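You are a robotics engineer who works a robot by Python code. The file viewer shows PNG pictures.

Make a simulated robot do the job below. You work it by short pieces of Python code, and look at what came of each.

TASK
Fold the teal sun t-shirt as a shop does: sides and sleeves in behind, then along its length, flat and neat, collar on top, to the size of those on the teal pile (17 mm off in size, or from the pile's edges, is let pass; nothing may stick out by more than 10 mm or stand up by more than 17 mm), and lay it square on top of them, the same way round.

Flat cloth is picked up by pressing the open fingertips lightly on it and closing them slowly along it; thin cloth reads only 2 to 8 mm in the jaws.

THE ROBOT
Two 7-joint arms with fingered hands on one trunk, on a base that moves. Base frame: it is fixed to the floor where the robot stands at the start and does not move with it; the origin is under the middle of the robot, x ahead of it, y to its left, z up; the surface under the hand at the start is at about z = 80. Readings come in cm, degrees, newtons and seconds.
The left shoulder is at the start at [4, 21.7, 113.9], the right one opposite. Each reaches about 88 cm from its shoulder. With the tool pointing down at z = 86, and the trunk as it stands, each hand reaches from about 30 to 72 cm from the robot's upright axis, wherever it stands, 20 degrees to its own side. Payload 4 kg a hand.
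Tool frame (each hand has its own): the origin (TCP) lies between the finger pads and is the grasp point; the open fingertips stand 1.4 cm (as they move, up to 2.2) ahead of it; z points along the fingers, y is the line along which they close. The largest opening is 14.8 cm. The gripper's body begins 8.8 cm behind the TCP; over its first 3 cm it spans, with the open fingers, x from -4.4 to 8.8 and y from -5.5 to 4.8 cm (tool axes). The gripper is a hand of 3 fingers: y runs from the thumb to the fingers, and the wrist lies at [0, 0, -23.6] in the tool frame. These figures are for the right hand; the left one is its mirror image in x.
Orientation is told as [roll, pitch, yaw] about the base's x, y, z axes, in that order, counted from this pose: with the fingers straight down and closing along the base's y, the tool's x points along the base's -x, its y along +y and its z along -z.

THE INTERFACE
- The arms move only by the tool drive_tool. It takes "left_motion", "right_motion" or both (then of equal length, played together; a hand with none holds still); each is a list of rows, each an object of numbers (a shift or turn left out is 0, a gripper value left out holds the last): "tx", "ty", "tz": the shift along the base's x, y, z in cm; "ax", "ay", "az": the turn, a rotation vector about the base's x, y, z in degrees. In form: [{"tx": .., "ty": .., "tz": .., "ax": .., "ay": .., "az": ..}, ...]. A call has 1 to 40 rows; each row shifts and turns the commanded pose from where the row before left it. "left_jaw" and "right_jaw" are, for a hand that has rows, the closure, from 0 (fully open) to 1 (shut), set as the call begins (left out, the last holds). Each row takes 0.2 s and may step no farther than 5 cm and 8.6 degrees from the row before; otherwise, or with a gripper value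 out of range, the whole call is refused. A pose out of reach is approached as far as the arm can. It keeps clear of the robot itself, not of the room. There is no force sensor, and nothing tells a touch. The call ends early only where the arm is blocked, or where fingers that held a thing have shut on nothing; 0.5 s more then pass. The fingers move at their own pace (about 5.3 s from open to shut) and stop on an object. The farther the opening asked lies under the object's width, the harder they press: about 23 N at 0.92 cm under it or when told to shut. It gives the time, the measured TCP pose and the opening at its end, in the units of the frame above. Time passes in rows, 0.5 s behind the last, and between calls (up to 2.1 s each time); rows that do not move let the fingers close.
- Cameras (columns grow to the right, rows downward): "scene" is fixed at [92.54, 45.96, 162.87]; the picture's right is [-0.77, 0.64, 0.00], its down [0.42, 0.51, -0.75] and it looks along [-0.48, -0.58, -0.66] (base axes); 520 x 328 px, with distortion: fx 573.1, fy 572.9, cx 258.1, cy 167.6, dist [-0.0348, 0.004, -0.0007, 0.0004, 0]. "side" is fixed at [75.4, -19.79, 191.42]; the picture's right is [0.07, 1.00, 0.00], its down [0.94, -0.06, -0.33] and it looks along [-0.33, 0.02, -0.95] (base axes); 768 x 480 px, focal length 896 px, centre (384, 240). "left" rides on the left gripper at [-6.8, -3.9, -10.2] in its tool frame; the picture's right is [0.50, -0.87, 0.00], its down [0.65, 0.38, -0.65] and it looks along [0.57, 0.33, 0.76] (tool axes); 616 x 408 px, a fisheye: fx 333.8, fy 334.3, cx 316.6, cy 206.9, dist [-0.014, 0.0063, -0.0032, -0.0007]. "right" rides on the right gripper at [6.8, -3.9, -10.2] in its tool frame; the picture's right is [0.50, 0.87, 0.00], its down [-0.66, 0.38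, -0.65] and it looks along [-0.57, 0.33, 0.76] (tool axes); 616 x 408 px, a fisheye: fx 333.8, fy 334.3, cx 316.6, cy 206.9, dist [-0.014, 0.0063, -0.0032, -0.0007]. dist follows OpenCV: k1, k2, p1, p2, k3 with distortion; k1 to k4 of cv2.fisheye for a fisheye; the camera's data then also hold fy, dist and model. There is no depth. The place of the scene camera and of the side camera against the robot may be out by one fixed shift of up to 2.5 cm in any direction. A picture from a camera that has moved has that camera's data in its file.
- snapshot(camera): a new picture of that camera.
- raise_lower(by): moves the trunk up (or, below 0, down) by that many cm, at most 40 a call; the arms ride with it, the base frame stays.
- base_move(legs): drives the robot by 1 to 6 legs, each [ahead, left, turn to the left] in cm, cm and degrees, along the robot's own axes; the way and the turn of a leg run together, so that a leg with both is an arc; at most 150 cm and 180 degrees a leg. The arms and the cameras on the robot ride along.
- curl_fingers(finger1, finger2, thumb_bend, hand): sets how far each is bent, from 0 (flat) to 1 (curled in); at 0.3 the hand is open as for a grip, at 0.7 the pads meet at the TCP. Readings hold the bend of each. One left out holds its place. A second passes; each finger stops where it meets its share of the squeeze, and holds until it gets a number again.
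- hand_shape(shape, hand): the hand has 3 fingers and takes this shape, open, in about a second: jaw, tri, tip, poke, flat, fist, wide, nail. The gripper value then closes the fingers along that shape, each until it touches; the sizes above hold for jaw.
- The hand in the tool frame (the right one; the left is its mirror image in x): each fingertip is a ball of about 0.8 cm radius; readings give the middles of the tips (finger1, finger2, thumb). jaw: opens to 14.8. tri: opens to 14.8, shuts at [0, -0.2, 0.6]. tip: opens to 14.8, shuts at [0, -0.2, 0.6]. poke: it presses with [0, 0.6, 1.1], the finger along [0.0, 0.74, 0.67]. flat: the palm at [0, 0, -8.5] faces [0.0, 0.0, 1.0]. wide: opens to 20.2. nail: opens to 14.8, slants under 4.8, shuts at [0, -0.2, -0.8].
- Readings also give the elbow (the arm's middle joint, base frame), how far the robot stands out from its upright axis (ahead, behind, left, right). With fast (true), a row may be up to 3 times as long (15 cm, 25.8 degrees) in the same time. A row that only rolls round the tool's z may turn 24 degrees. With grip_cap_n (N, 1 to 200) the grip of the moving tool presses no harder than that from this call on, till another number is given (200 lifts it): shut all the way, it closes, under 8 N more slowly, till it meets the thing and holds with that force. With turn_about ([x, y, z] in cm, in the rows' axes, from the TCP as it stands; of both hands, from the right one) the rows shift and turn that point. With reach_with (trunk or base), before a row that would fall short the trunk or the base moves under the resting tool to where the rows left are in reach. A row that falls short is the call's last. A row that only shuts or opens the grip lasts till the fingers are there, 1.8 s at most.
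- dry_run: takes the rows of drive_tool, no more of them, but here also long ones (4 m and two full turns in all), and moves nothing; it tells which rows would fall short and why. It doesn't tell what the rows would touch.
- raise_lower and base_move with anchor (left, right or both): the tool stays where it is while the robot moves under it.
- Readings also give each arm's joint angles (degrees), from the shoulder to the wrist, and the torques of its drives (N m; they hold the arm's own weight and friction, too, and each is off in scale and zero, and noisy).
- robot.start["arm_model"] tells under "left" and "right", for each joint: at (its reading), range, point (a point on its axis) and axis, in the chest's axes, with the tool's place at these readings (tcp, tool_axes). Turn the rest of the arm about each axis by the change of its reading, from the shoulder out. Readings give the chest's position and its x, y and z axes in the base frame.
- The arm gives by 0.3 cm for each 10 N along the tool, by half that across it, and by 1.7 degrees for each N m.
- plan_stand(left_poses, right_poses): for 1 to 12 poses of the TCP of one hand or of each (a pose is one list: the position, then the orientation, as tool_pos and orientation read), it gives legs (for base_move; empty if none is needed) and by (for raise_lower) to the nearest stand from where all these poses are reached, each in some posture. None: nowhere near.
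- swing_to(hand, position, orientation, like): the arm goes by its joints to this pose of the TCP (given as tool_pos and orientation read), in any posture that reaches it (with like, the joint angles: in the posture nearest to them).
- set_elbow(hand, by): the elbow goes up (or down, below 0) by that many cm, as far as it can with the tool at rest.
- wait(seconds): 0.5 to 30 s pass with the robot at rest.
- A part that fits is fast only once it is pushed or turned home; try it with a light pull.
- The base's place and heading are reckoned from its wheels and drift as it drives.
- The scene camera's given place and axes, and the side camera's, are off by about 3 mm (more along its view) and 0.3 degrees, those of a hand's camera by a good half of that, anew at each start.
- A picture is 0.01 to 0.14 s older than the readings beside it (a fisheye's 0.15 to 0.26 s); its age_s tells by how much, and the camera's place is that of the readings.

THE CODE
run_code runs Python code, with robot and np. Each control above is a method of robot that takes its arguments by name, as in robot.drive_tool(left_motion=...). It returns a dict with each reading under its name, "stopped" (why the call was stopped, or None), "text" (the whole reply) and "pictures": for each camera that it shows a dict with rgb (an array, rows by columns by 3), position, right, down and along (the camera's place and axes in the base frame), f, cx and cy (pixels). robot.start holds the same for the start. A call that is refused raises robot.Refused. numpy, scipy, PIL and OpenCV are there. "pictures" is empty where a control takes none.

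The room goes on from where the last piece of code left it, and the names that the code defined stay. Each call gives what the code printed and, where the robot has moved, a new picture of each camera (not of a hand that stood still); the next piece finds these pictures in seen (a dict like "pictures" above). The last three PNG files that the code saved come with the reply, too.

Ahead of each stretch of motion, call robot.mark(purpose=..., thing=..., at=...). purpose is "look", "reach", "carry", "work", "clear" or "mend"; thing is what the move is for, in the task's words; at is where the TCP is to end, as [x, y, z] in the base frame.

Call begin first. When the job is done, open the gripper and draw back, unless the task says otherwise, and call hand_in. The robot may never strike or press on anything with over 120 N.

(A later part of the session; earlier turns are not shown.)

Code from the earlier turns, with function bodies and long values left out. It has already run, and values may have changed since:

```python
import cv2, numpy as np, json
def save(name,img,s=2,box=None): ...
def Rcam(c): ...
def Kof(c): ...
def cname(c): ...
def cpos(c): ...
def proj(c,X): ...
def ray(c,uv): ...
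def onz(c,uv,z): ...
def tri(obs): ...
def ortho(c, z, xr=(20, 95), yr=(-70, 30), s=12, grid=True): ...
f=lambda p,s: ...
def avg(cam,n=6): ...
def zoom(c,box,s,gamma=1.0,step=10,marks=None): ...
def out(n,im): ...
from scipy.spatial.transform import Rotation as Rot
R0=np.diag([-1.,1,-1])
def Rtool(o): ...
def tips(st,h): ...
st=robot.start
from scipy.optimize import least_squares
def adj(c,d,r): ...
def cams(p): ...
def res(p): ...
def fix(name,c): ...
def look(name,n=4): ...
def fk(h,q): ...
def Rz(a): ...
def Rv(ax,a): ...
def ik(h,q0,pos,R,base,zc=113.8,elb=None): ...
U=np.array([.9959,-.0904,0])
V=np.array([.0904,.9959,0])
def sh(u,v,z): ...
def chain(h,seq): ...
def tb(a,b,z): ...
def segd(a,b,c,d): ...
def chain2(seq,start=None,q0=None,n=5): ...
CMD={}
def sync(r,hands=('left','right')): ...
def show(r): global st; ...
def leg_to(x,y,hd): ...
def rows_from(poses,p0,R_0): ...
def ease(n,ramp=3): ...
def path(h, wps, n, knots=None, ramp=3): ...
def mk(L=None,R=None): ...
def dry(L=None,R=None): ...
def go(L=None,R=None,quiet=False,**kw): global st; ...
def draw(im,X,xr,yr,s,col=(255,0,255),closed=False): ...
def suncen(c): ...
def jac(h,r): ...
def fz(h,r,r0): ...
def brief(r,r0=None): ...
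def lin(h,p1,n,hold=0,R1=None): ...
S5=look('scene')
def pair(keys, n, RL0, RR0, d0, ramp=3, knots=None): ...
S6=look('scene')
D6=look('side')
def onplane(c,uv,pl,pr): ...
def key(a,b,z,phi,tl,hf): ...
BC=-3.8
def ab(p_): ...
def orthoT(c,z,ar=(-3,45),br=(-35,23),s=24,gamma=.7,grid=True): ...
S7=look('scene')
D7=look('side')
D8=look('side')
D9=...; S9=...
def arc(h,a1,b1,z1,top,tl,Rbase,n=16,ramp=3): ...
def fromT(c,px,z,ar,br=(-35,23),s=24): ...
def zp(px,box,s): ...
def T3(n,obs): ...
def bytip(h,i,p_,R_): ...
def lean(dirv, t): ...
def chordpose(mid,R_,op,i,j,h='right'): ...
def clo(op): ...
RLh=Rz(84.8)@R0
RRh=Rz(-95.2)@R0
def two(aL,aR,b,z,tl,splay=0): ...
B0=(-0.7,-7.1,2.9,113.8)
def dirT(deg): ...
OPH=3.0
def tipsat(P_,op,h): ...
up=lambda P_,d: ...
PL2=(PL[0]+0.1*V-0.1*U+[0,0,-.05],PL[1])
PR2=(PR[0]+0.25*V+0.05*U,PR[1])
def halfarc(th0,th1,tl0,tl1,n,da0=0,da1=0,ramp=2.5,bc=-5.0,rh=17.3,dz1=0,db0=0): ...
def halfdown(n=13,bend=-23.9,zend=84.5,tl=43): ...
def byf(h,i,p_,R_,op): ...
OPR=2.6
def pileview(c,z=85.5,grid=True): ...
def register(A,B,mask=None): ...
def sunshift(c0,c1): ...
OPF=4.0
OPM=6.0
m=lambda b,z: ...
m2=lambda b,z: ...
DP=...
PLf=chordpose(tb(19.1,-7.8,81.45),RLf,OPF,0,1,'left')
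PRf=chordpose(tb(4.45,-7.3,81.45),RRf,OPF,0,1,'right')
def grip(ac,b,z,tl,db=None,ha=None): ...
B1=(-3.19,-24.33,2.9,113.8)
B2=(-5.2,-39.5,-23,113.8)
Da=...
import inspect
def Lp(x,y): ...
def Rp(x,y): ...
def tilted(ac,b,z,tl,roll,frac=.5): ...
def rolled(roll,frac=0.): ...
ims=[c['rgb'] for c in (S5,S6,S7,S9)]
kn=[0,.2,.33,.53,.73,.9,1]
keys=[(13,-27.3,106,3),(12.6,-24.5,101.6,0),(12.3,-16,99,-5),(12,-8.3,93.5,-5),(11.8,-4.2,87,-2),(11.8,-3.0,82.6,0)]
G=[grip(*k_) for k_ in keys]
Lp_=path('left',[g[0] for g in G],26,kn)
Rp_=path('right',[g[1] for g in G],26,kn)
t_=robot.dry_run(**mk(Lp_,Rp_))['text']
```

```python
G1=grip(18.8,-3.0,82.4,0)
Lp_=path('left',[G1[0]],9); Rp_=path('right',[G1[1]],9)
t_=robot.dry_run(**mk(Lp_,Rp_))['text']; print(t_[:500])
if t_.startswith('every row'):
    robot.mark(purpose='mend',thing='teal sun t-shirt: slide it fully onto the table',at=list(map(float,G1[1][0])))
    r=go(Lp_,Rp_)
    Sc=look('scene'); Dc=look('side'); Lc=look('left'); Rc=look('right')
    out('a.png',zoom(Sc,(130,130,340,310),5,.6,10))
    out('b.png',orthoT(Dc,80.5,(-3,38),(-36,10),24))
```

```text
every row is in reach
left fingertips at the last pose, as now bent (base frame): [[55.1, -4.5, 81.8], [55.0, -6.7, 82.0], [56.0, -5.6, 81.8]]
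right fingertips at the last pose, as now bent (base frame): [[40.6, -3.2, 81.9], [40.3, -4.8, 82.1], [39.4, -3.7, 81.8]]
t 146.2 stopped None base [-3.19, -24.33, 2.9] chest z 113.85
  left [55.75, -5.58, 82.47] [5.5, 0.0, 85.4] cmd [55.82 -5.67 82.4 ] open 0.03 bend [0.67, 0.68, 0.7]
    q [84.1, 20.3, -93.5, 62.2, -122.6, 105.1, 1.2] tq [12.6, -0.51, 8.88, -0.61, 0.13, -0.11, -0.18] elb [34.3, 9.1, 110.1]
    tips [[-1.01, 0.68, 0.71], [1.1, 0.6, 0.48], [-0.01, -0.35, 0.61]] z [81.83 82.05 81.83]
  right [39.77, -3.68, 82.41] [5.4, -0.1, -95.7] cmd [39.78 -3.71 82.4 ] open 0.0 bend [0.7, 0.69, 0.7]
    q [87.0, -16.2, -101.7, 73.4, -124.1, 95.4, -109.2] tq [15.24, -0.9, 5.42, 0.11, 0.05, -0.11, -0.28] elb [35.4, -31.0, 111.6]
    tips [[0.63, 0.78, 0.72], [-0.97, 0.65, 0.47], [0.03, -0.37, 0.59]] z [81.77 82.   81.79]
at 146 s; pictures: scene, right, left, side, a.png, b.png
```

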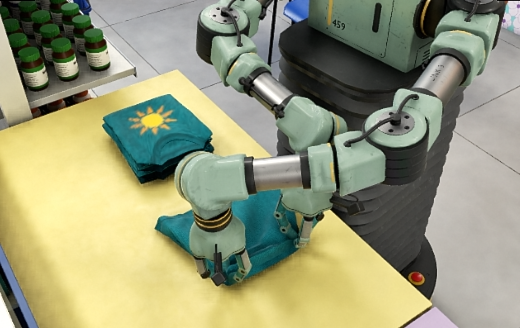

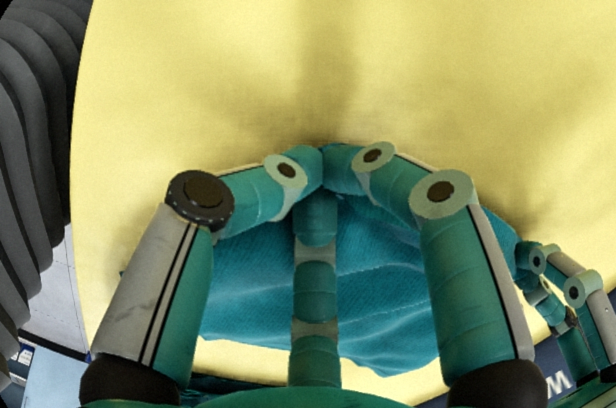

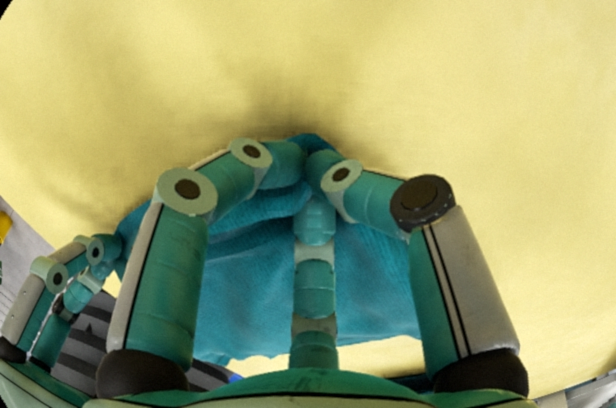

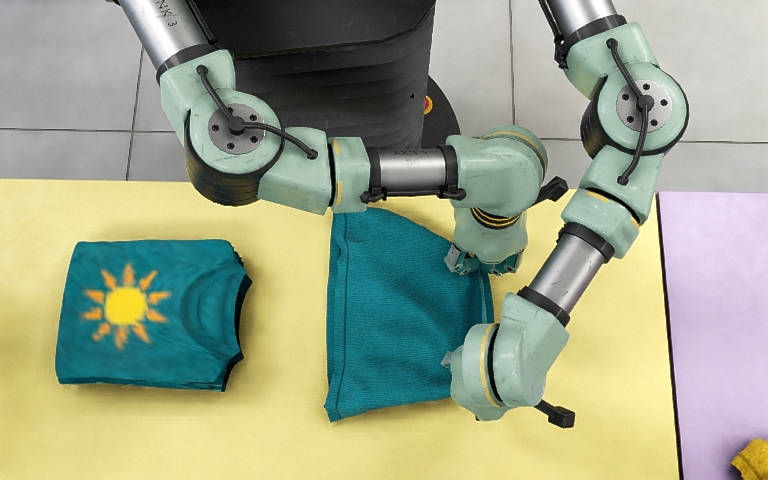

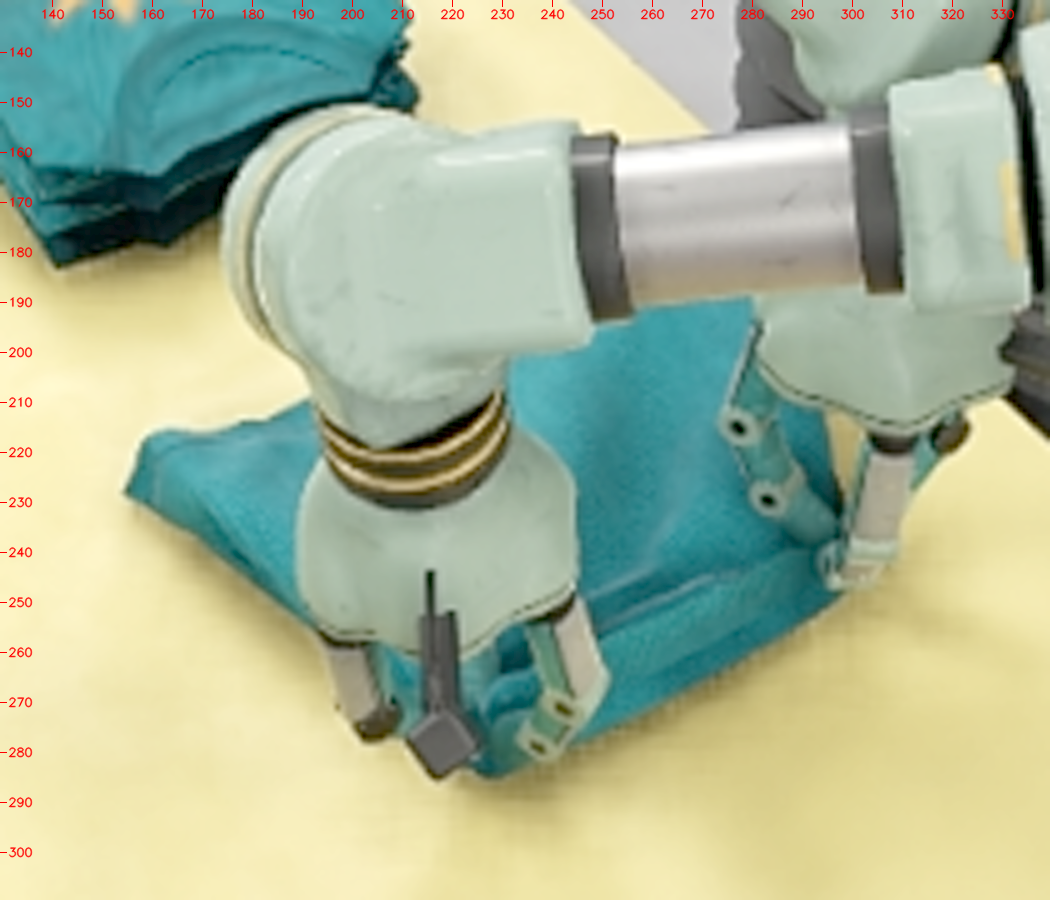

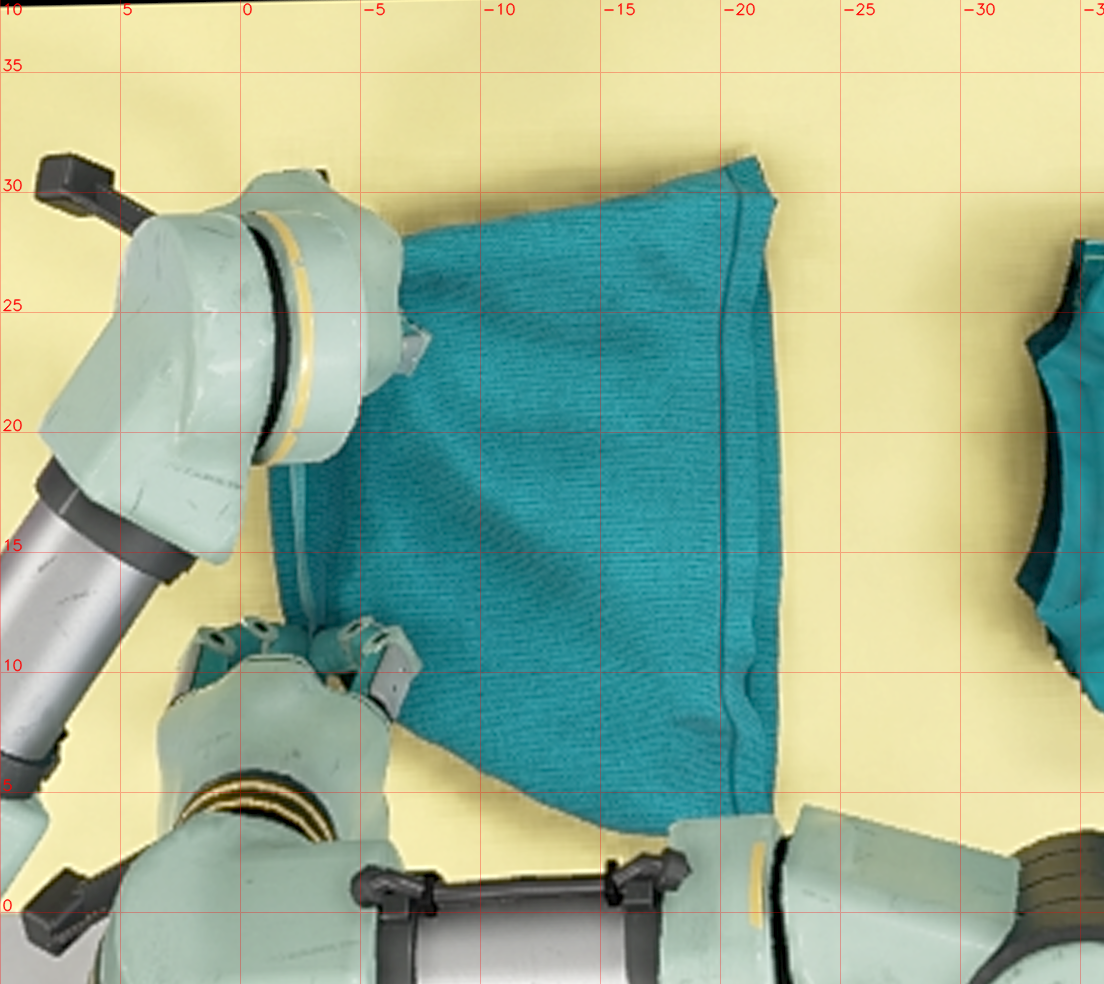

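```python
RLo=lean(U,16)@RLh; RRo=RRh
HL=(tb(29.5,-19,88.5),RLo); HR=(tb(4.0,-19,88.5),RRo)
chain2([('hov',HL,HR,B1),('pin',(tb(30.5,-21.8,81.4),RLo),(tb(3.5,-21.8,81.4),RRo),B1)])
l0,rr0=CMD['left'],CMD['right']
def seq(h,P0,H):
    first=[(P0[0]+np.array([0,0,.12*(i+1)]),P0[1]) for i in range(6)]
    sv=CMD[h]; CMD[h]=first[-1]
    o=path(h,[(first[-1][0]+np.array([0,0,5.])-V*1.5,P0[1]),H],15,[0,.33,1],2.5); CMD[h]=sv
    return first+o
Lp_=seq('left',l0,HL); Rp_=seq('right',rr0,HR)
t_=robot.dry_run(**mk(Lp_,Rp_))['text']; print(t_[:500])
```

```text
hov   left   [  99.    7. -112.   77. -112.   76.   42.] err 0.0/0.0 elb [ 36.   1. 119.] reach 54.2 gap 15/11
hov   right  [ 100.    7. -105.  116. -112.   87.  -90.] err 0.0/0.0 elb [ 38. -45. 120.] reach 39.9 gap 15/11
pin   left   [  93.    1. -117.   68. -111.   69.   44.] err 0.0/0.0 elb [ 36.  -3. 114.] reach 56.7 gap 16/15
pin   right  [  95.    9. -114.  119. -120.   80.  -84.] err 0.0/0.0 elb [ 38. -47. 116.] reach 38.5 gap 16/15
every row is in reach
left fingertips at the last pose, as now bent (base frame): [[56.6, -20.5, 87.6], [56.4, -22.6, 87.9], [57.4, -21.6, 88.0]]
right fingertips at the last pose, as now bent (base frame): [[32.4, -18.7, 87.9], [32.1, -20.3, 88.1], [31.2, -19.2, 87.9]]
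at 146 s; pictures: scene, side
```

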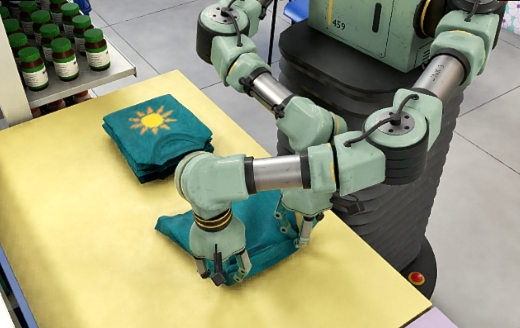

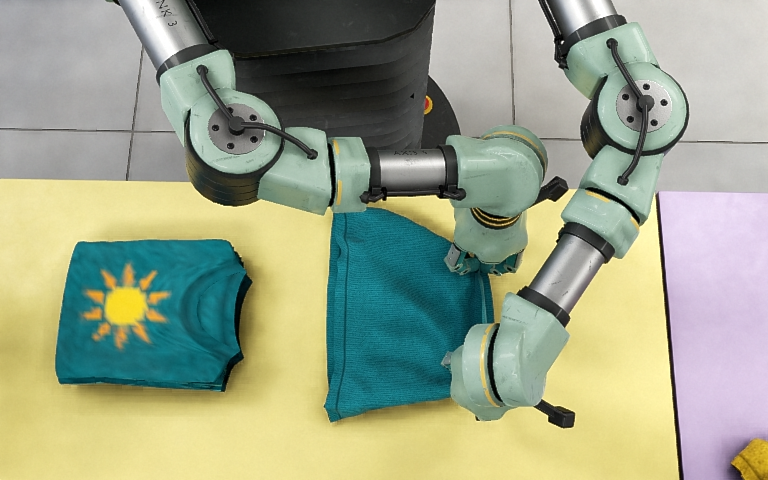

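```python
RLo=lean(U,4)@RLh
HL=(tb(29.5,-17.5,89),RLo); HR=(tb(4.0,-17.5,89),RRo)
Lp_=seq('left',l0,HL); Rp_=seq('right',rr0,HR)
t_=robot.dry_run(**mk(Lp_,Rp_))['text']; print(t_[:100])
if t_.startswith('every row'):
    robot.mark(purpose='mend',thing='teal sun t-shirt: hem corners, to open the hem half',at=list(map(float,HR[0])))
    r=go(Lp_,Rp_,left_jaw=clo(3.5),right_jaw=clo(3.5))
    Sc=look('scene'); Dc=look('side'); Lc=look('left'); Rc=look('right')
    out('a.png',zoom(Sc,(130,130,340,310),5,.6,10))
    out('b.png',orthoT(Dc,80.5,(-3,38),(-36,10),24))
    out('c.png',np.vstack([zoom(Lc,(0,0,616,408),1.6,.6,20),zoom(Rc,(0,0,616,408),1.6,.6,20)]))
```

```text
every row is in reach
left fingertips at the last pose, as now bent (base frame): [[56.5, -19.0, 88.
t 151.8 stopped None base [-3.19, -24.33, 2.9] chest z 113.86
  left [57.11, -19.97, 89.03] [-3.9, -0.2, 85.0] cmd [ 57.15 -20.1   89.  ] open 3.46 bend [0.6, 0.6, 0.61]
    q [89.5, 6.9, -91.1, 64.0, -126.0, 104.2, 16.6] tq [12.76, 0.08, 9.88, 0.12, 0.26, 0.05, -0.2] elb [36.2, 0.8, 113.5]
    tips [[-2.2, 1.3, 0.63], [2.21, 1.27, 0.61], [-0.01, -2.64, 0.55]] z [88.32 88.33 88.66]
  right [31.76, -17.79, 88.99] [0.0, 0.0, -95.4] cmd [ 31.75 -17.79  89.  ] open 3.42 bend [0.61, 0.6, 0.61]
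    q [92.0, 6.0, -94.3, 114.7, -122.5, 103.3, -95.1] tq [14.5, -0.14, 6.05, 0.21, 0.1, -0.06, -0.22] elb [38.6, -44.7, 115.0]
    tips [[2.23, 1.33, 0.58], [-2.18, 1.27, 0.58], [-0.03, -2.61, 0.61]] z [88.41 88.41 88.38]
at 152 s; pictures: scene, right, left, side, a.png, b.png, c.png
```

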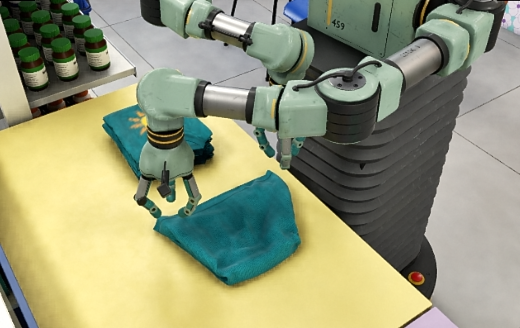

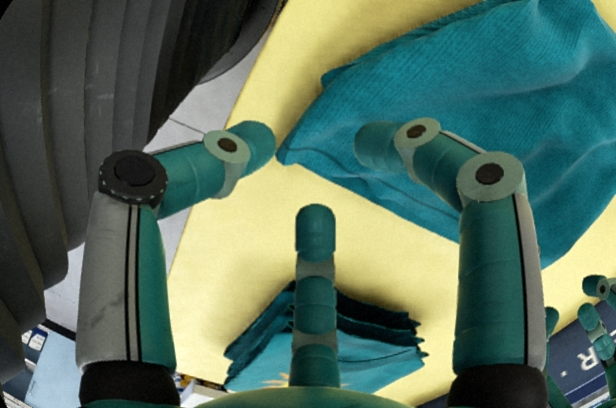

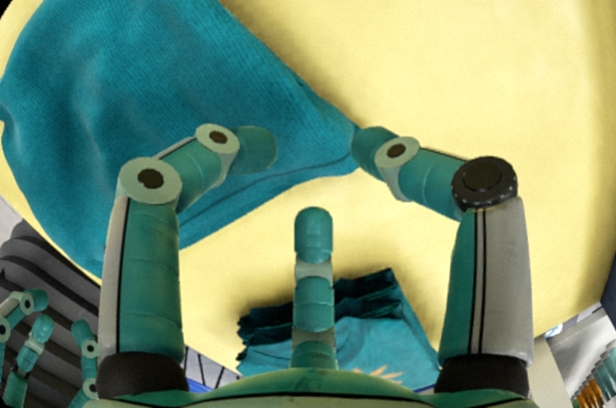

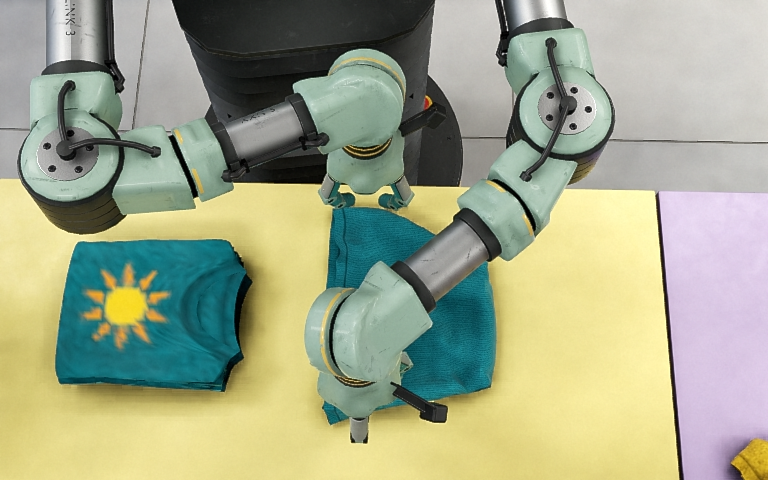

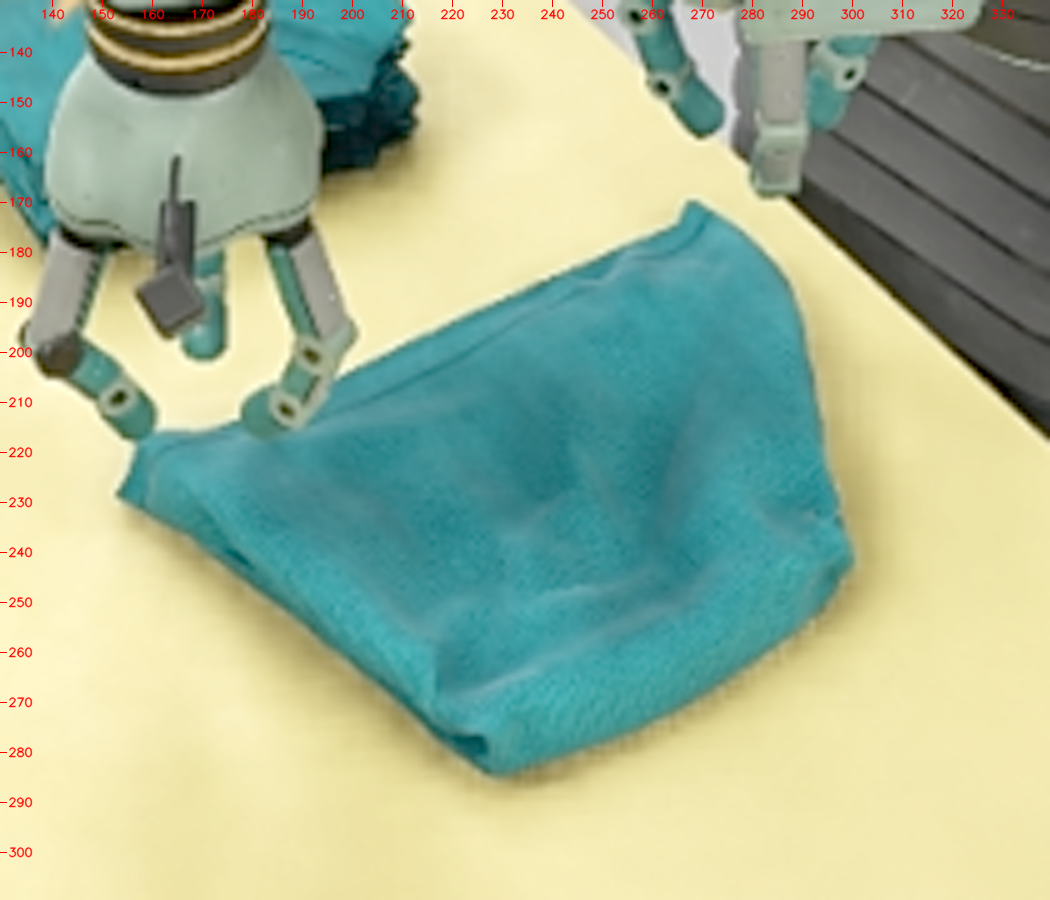

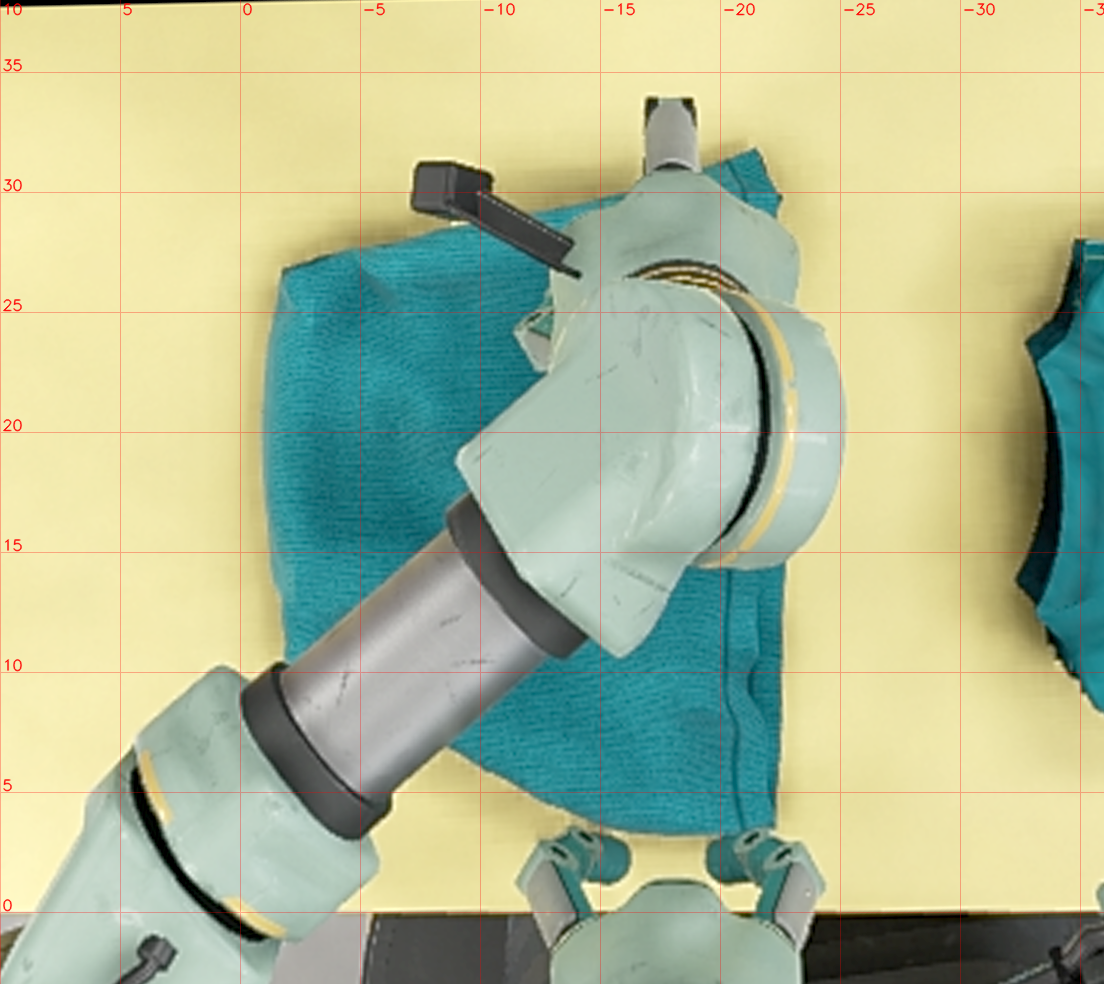

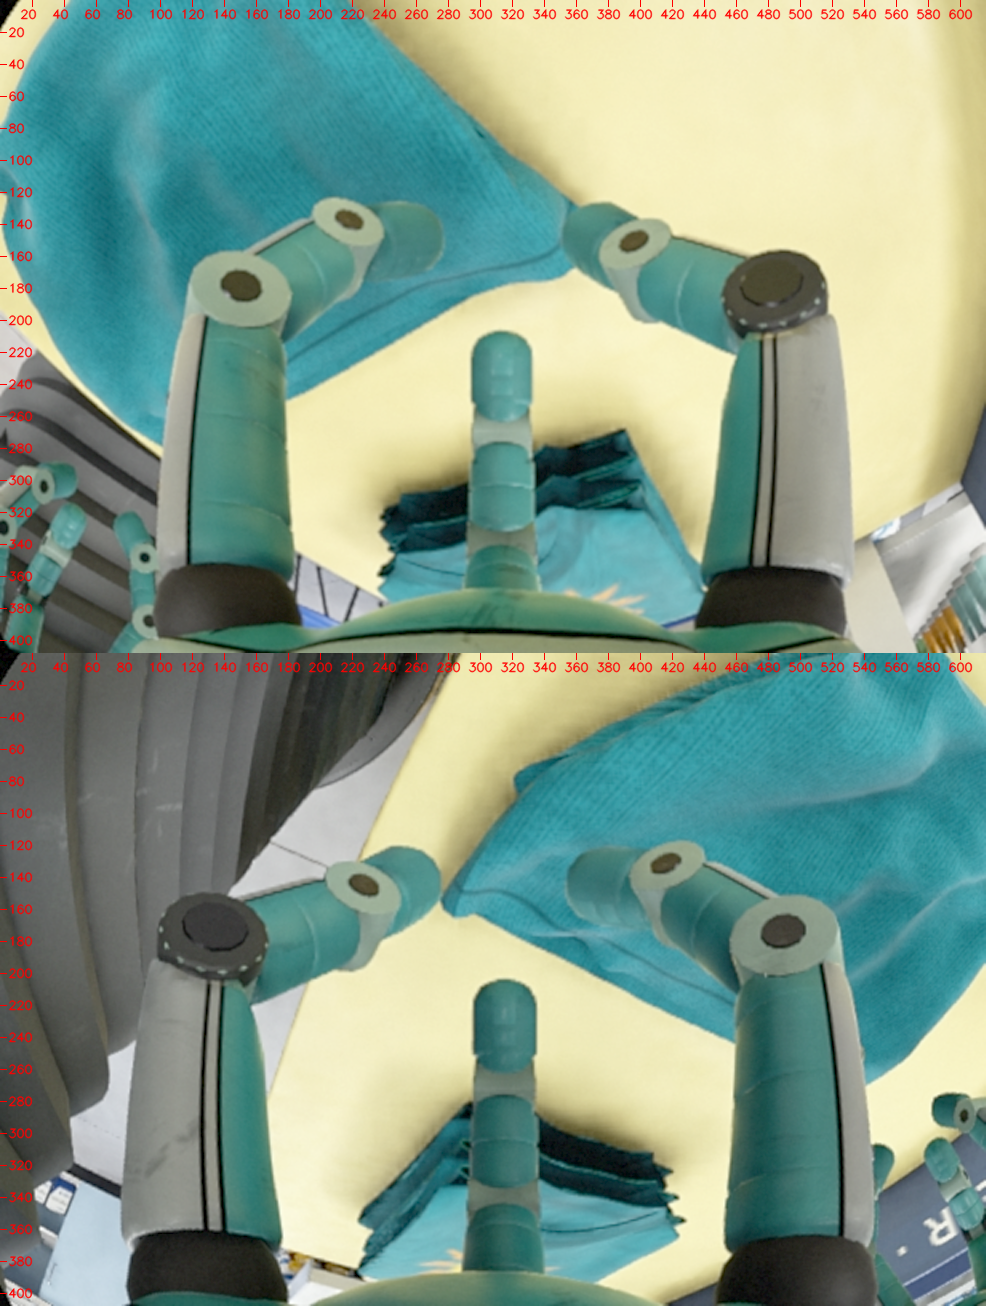

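```python
b0=(130,130)
T3('near corner',[(Sc,zp((690,202),b0,5)),(Rc,(443/1.6-.5,(908-653)/1.6-.5)),(Dc,proj(Dc,tb(3.3,-22.25,80.5)))])
T3('far corner',[(Sc,zp((118,495),b0,5)),(Dc,proj(Dc,tb(31.75,-21.4,80.5)))])
T3('far kink',[(Sc,zp((145,440),b0,5)),(Dc,proj(Dc,tb(29.8,-22.5,80.5)))])
for z in (80.3,81): print(ab(onz(Rc,(515/1.6-.5,(778-653)/1.6-.5),z)))
out('a.png',orthoT(Rc,80.8,(-2,20),(-27,-3),36))
out('b.png',orthoT(Lc,80.8,(15,37),(-27,-3),36))
```

```text
near corner [  3.81 -22.23  81.1 ] [0.34, 0.23, 0.27]
far corner [ 31.77 -21.38  80.78] [0.01, 0.01]
far kink [ 29.96 -22.39  81.88] [0.03, 0.03]
[  3.69 -16.07  80.3 ]
[  3.57 -15.87  81.  ]
at 152 s; pictures: a.png, b.png
```

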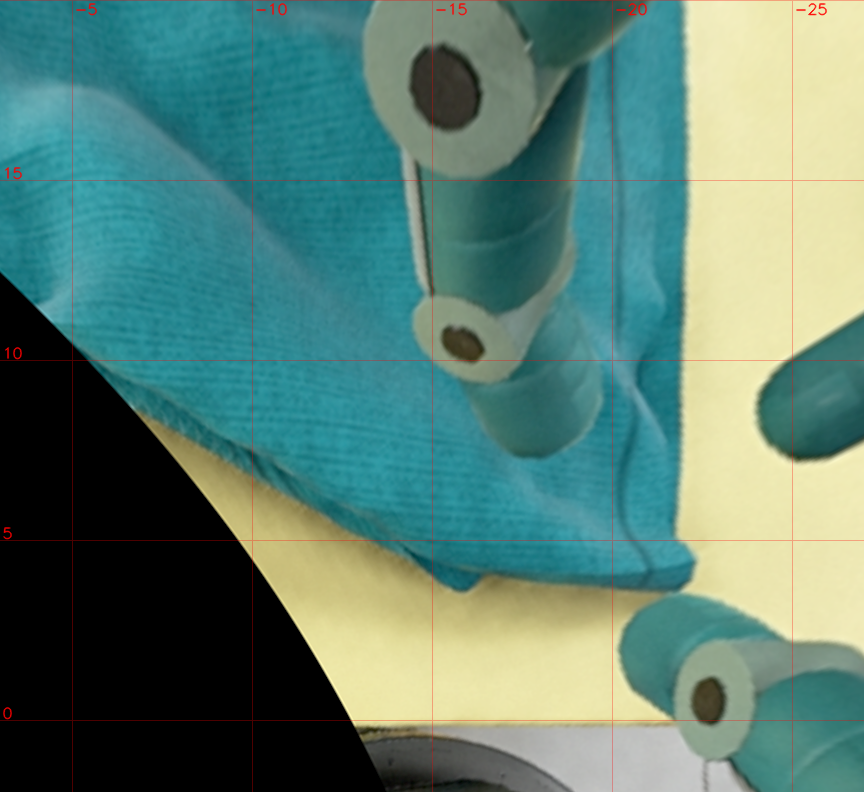

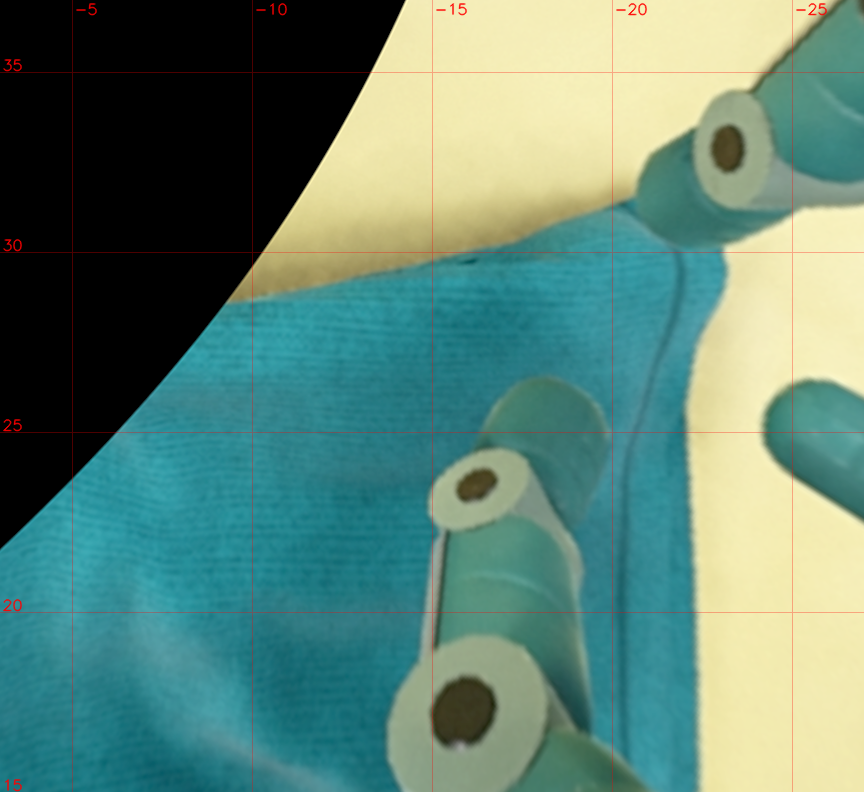

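```python
LOC={'right':np.array([[.866,.5],[-.866,.5],[0,-1]]),'left':np.array([[-.866,.5],[.866,.5],[0,-1]])}
def pose3(h,a,b,Rb_,op,zs):
    # tool pose, near Rb_, whose tip circle is centred on (a,b) and whose three tips stand at heights zs
    r_=(op+1.6)/2; loc=np.c_[r_*LOC[h],[.6]*3]
    def f(x):
        R_=Rot.from_rotvec([x[0],x[1],0]).as_matrix()@Rb_; return (loc@R_.T)[:,2]+x[2]-np.array(zs)
    x=least_squares(f,[0,0,81.]).x; R_=Rot.from_rotvec([x[0],x[1],0]).as_matrix()@Rb_
    c=tb(a,b,0)-R_@np.array([0,0,.6]); return (np.array([c[0],c[1],x[2]]),R_)
PLo=pose3('left',30.8,-20.7,RLh,3.5,[80.92,80.72,80.68]); PRo=pose3('right',4.3,-21.1,RRh,3.5,[81.1,80.75,80.72])
print(tipsat(PLo,3.5,'left'),tipsat(PRo,3.5,'right'))
B3=(-0.5,-2.3,2.9,113.8); print(ab(np.array([B3[0],B3[1],0])),ab(np.array([B1[0],B1[1],0])))
def hem2(b,z,tl,aL=30.6,aR=4.4): return (tb(aL,b,z),lean(V,tl)@RLh),(tb(aR,b,z),lean(V,tl)@RRh)
chain2([('pin',PLo,PRo,B1),('pull',*hem2(-24.5,83,0),B1),('up',*hem2(-22,91,6),B1),('top',*hem2(-16.5,96,6),B1),('base',*hem2(5.6,96,6),B3),('dn',*hem2(13,91,0),B3),('end',*hem2(18,82.3,-5),B3)])
```

```text
[[ 29.53 -18.49  80.92]
 [ 29.52 -22.91  80.72]
 [ 33.35 -20.7   80.68]] [[  5.57 -18.9   81.1 ]
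 [  5.58 -23.3   80.75]
 [  1.75 -21.09  80.72]]
[-29.52  -4.99   0.  ] [-30.21 -27.17   0.  ]
pin   left   [  86.  -13. -116.   27.  -99.   95.    2.] err 0.0/0.0 elb [ 35. -11. 111.] reach 63.8 gap 14/14
pin   right  [  95.   10. -114.  122. -125.   77.  -79.] err 0.0/0.0 elb [ 38. -48. 116.] reach 37.3 gap 14/14
pull  left   [  89.  -13. -114.   32.  -97.   91.    8.] err 0.0/0.0 elb [ 35. -12. 112.] reach 63.4 gap 14/14
pull  right  [  96.   14. -113.  123. -119.   81.  -87.] err 0.0/0.0 elb [ 38. -50. 117.] reach 37.0 gap 14/14
up    left   [  97.  -12. -114.   36. -101.  102.    5.] err 0.0/0.0 elb [ 35. -11. 117.] reach 63.0 gap 14/14
up    right  [ 102.   16. -103.  124. -112.   83.  -89.] err 0.0/0.0 elb [ 37. -51. 121.] reach 36.3 gap 14/14
top   left   [ 104.   -4. -114.   45. -100.  105.    3.] err 0.0/0.0 elb [ 35.  -6. 121.] reach 61.7 gap 13/13
top   right  [ 106.    9.  -97.  115. -105.   88.  -93.] err 0.0/0.0 elb [ 37. -46. 124.] reach 40.5 gap 13/13
base  left   [ 104.   -2. -114.   49. -101.  104.    6.] err 0.0/0.0 elb [ 38.  17. 122.] reach 61.1 gap 14/13
base  right  [ 106.    9.  -96.  116. -106.   89.  -92.] err 0.0/0.0 elb [ 40. -24. 124.] reach 40.0 gap 14/13
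dn    left   [ 101.   10. -114.   57.  -96.   93.    7.] err 0.0/0.0 elb [ 38.  25. 119.] reach 59.4 gap 13/13
dn    right  [ 102.   -7. -101.   98. -106.   90.  -96.] err 0.0/0.0 elb [ 39. -14. 121.] reach 47.3 gap 13/13
end   left   [  93.   16. -117.   55.  -90.   80.    3.] err 0.0/0.0 elb [ 38.  29. 114.] reach 59.8 gap 12/12
end   right  [  92.  -20. -109.   79. -109.   91. -102.] err 0.0/0.0 elb [ 37.  -7. 114.] reach 53.9 gap 12/12
at 152 s; pictures: none, as the robot has not moved
```

```python
Lp_=path('left',[up(PLo,3.0),PLo],11,[0,.55,1],2.5); Rp_=path('right',[up(PRo,3.0),PRo],11,[0,.55,1],2.5)
t_=robot.dry_run(**mk(Lp_,Rp_))['text']; print(t_[:400])
if t_.startswith('every row'):
    robot.mark(purpose='reach',thing='teal sun t-shirt: hem corners',at=list(map(float,PRo[0])))
    r0=st
    r=go(Lp_,Rp_,quiet=True); brief(r,r0)
    for h in('left','right'): print(np.array([ab(p_) for p_ in tips(r,h)]))
```

```text
every row is in reach
left fingertips at the last pose, as now bent (base frame): [[57.0, -21.0, 80.9], [56.6, -25.4, 80.7], [60.7, -23.6, 80.7]]
right fingertips at the last pose, as now bent (base frame): [[33.2, -19.3, 81.1], [32.8, -23.7, 80.7], [29.1, -21.2, 80.7]]
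  left [58.23, -23.48, 81.67] cmd z 81.37 [2.2, -3.0, 84.9] open 3.53 tipz [0.44 0.61 0.55] F [-1.09  1.09  5.94]
  right [31.62, -21.49, 81.73] cmd z 81.45 [2.9, 4.7, -95.2] open 3.49 tipz [0.58 0.58 0.64] F [ 1.14 -1.11  5.8 ]
[[ 29.46 -18.57  81.4 ]
 [ 29.6  -22.95  80.99]
 [ 33.5  -20.72  81.02]]
[[  5.56 -18.93  81.4 ]
 [  5.5  -23.33  81.04]
 [  1.81 -21.09  80.97]]
at 155 s; pictures: scene, right, left, side
```

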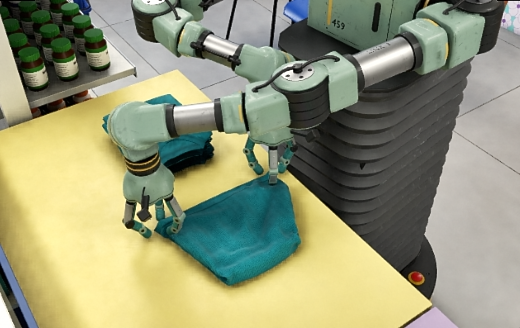

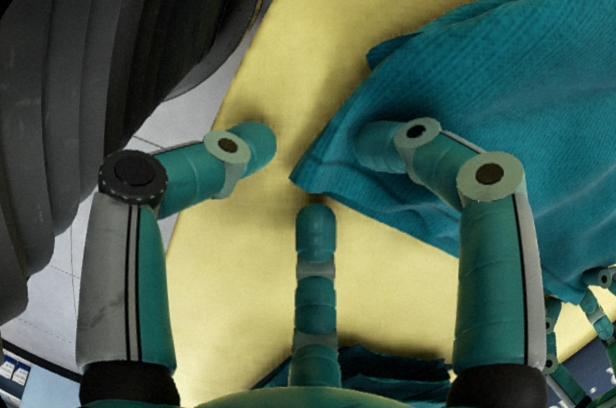

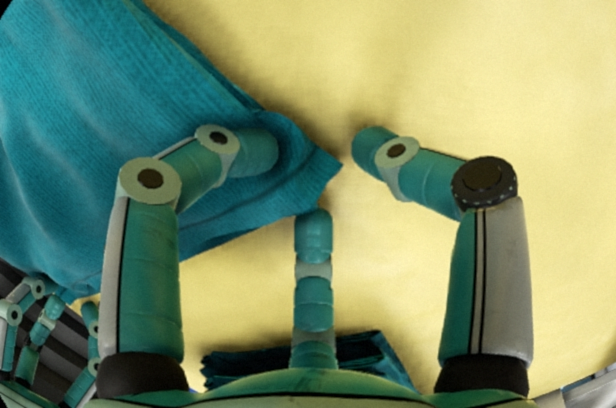

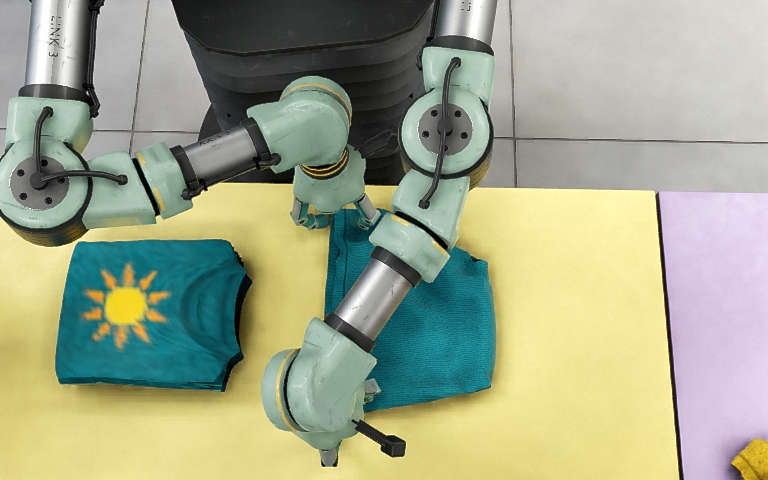

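```python
Lc2=look('left'); Rc2=look('right'); Sc2=look('scene')
out('a.png',np.vstack([zoom(Lc2,(130,0,430,250),3.2,.55,20),zoom(Rc2,(200,0,500,250),3.2,.55,20)]))
out('b.png',zoom(Sc2,(115,190,225,290),9,.55,10))
print(ab(onz(Rc2,(369,52),80.5)))
```

```text
[  3.62 -15.92  80.5 ]
at 155 s; pictures: a.png, b.png
```

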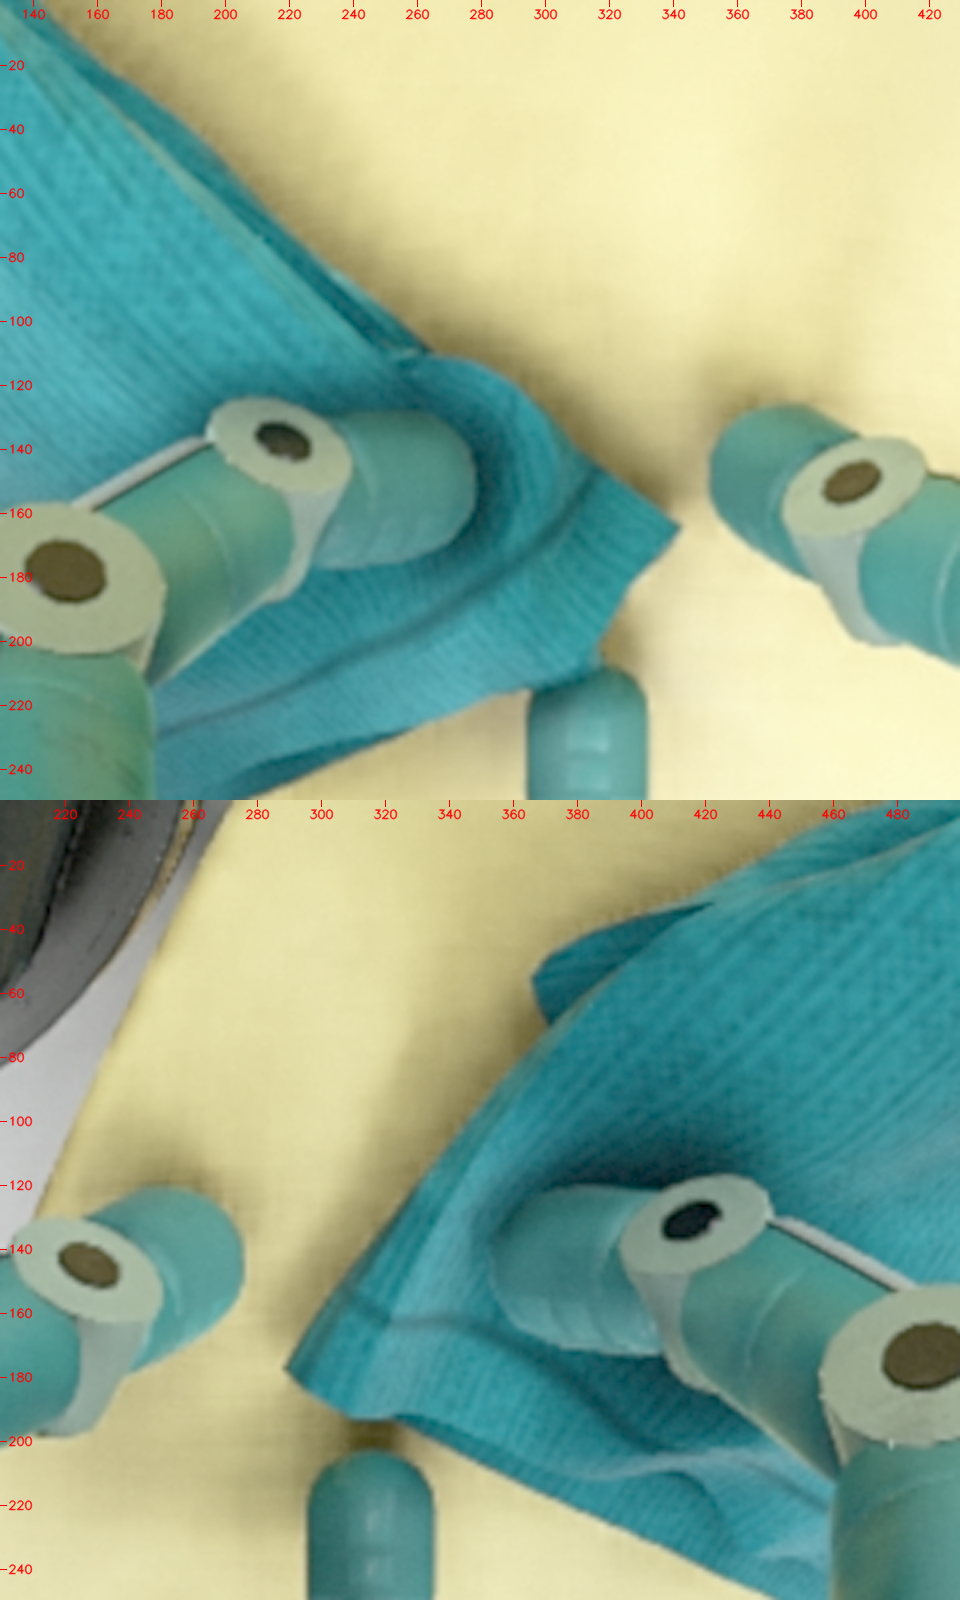

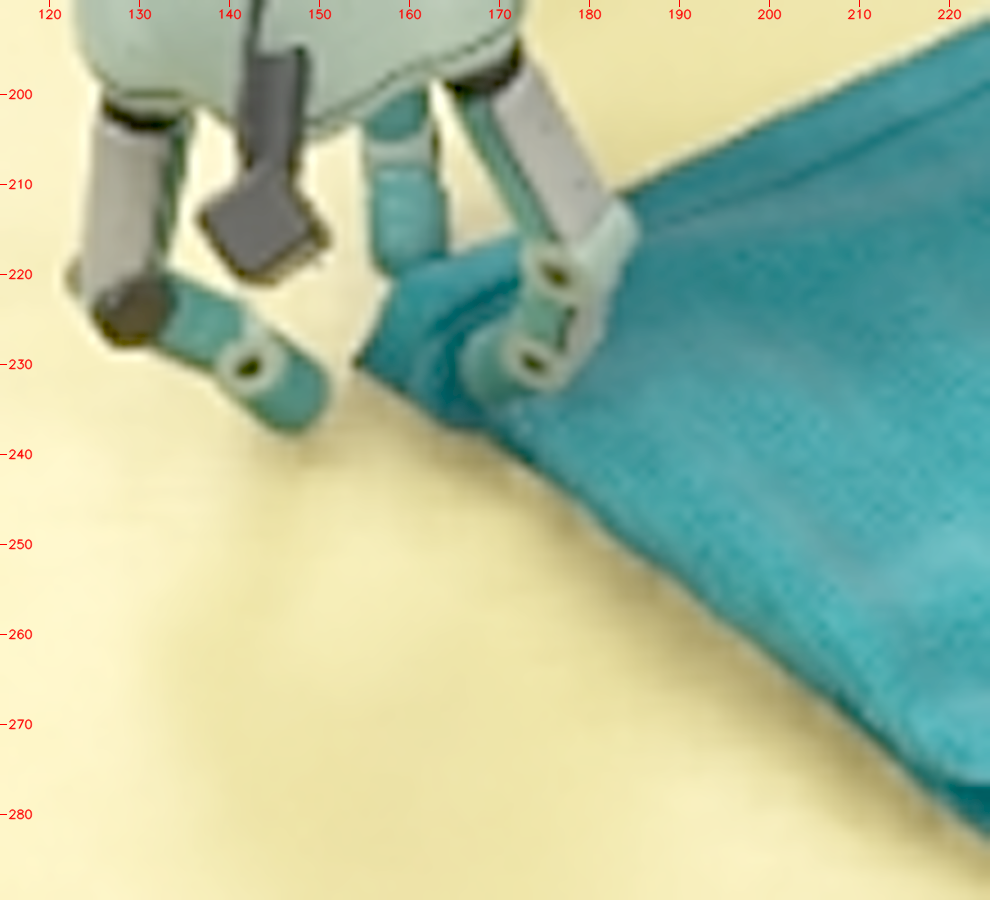

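```python
robot.mark(purpose='mend',thing='teal sun t-shirt: pinch the hem corners and open the hem half',at=list(map(float,tb(4.4,-23.5,86))))
r=go(lin('left',PLo[0]+[0,0,.3],2,7),lin('right',PRo[0]+[0,0,.25],2,7),quiet=True,left_jaw=1,right_jaw=1); brief(r,r0)
H1=hem2(-24.3,83.2,0); H2=hem2(-24.3,86.5,3)
r=go(path('left',[H1[0],H2[0]],9),path('right',[H1[1],H2[1]],9),quiet=True); brief(r,r0)
Sc=look('scene'); Dc=look('side'); Lc=look('left'); Rc=look('right')
out('a.png',zoom(Sc,(110,130,320,310),5,.6,10))
```

```text
left [58.22, -23.51, 81.79] cmd z 81.67 [2.2, -2.9, 84.9] open 0.0 tipz [0.59 0.72 0.72] F [-0.65 -0.31  4.  ]
  right [31.62, -21.49, 81.77] cmd z 81.70 [2.9, 4.8, -95.1] open 0.0 tipz [0.67 0.68 0.75] F [ 2.25  3.29 -0.67]
  left [57.55, -26.94, 86.45] cmd z 86.50 [0.0, -3.1, 84.9] open 0.0 tipz [0.58 0.72 0.72] F [-0.62 -0.9   1.87]
  right [31.52, -24.7, 86.44] cmd z 86.50 [0.0, 3.1, -95.1] open 0.0 tipz [0.65 0.43 0.56] F [ 1.3   1.26 -0.02]
at 161 s; pictures: scene, right, left, side, a.png
```

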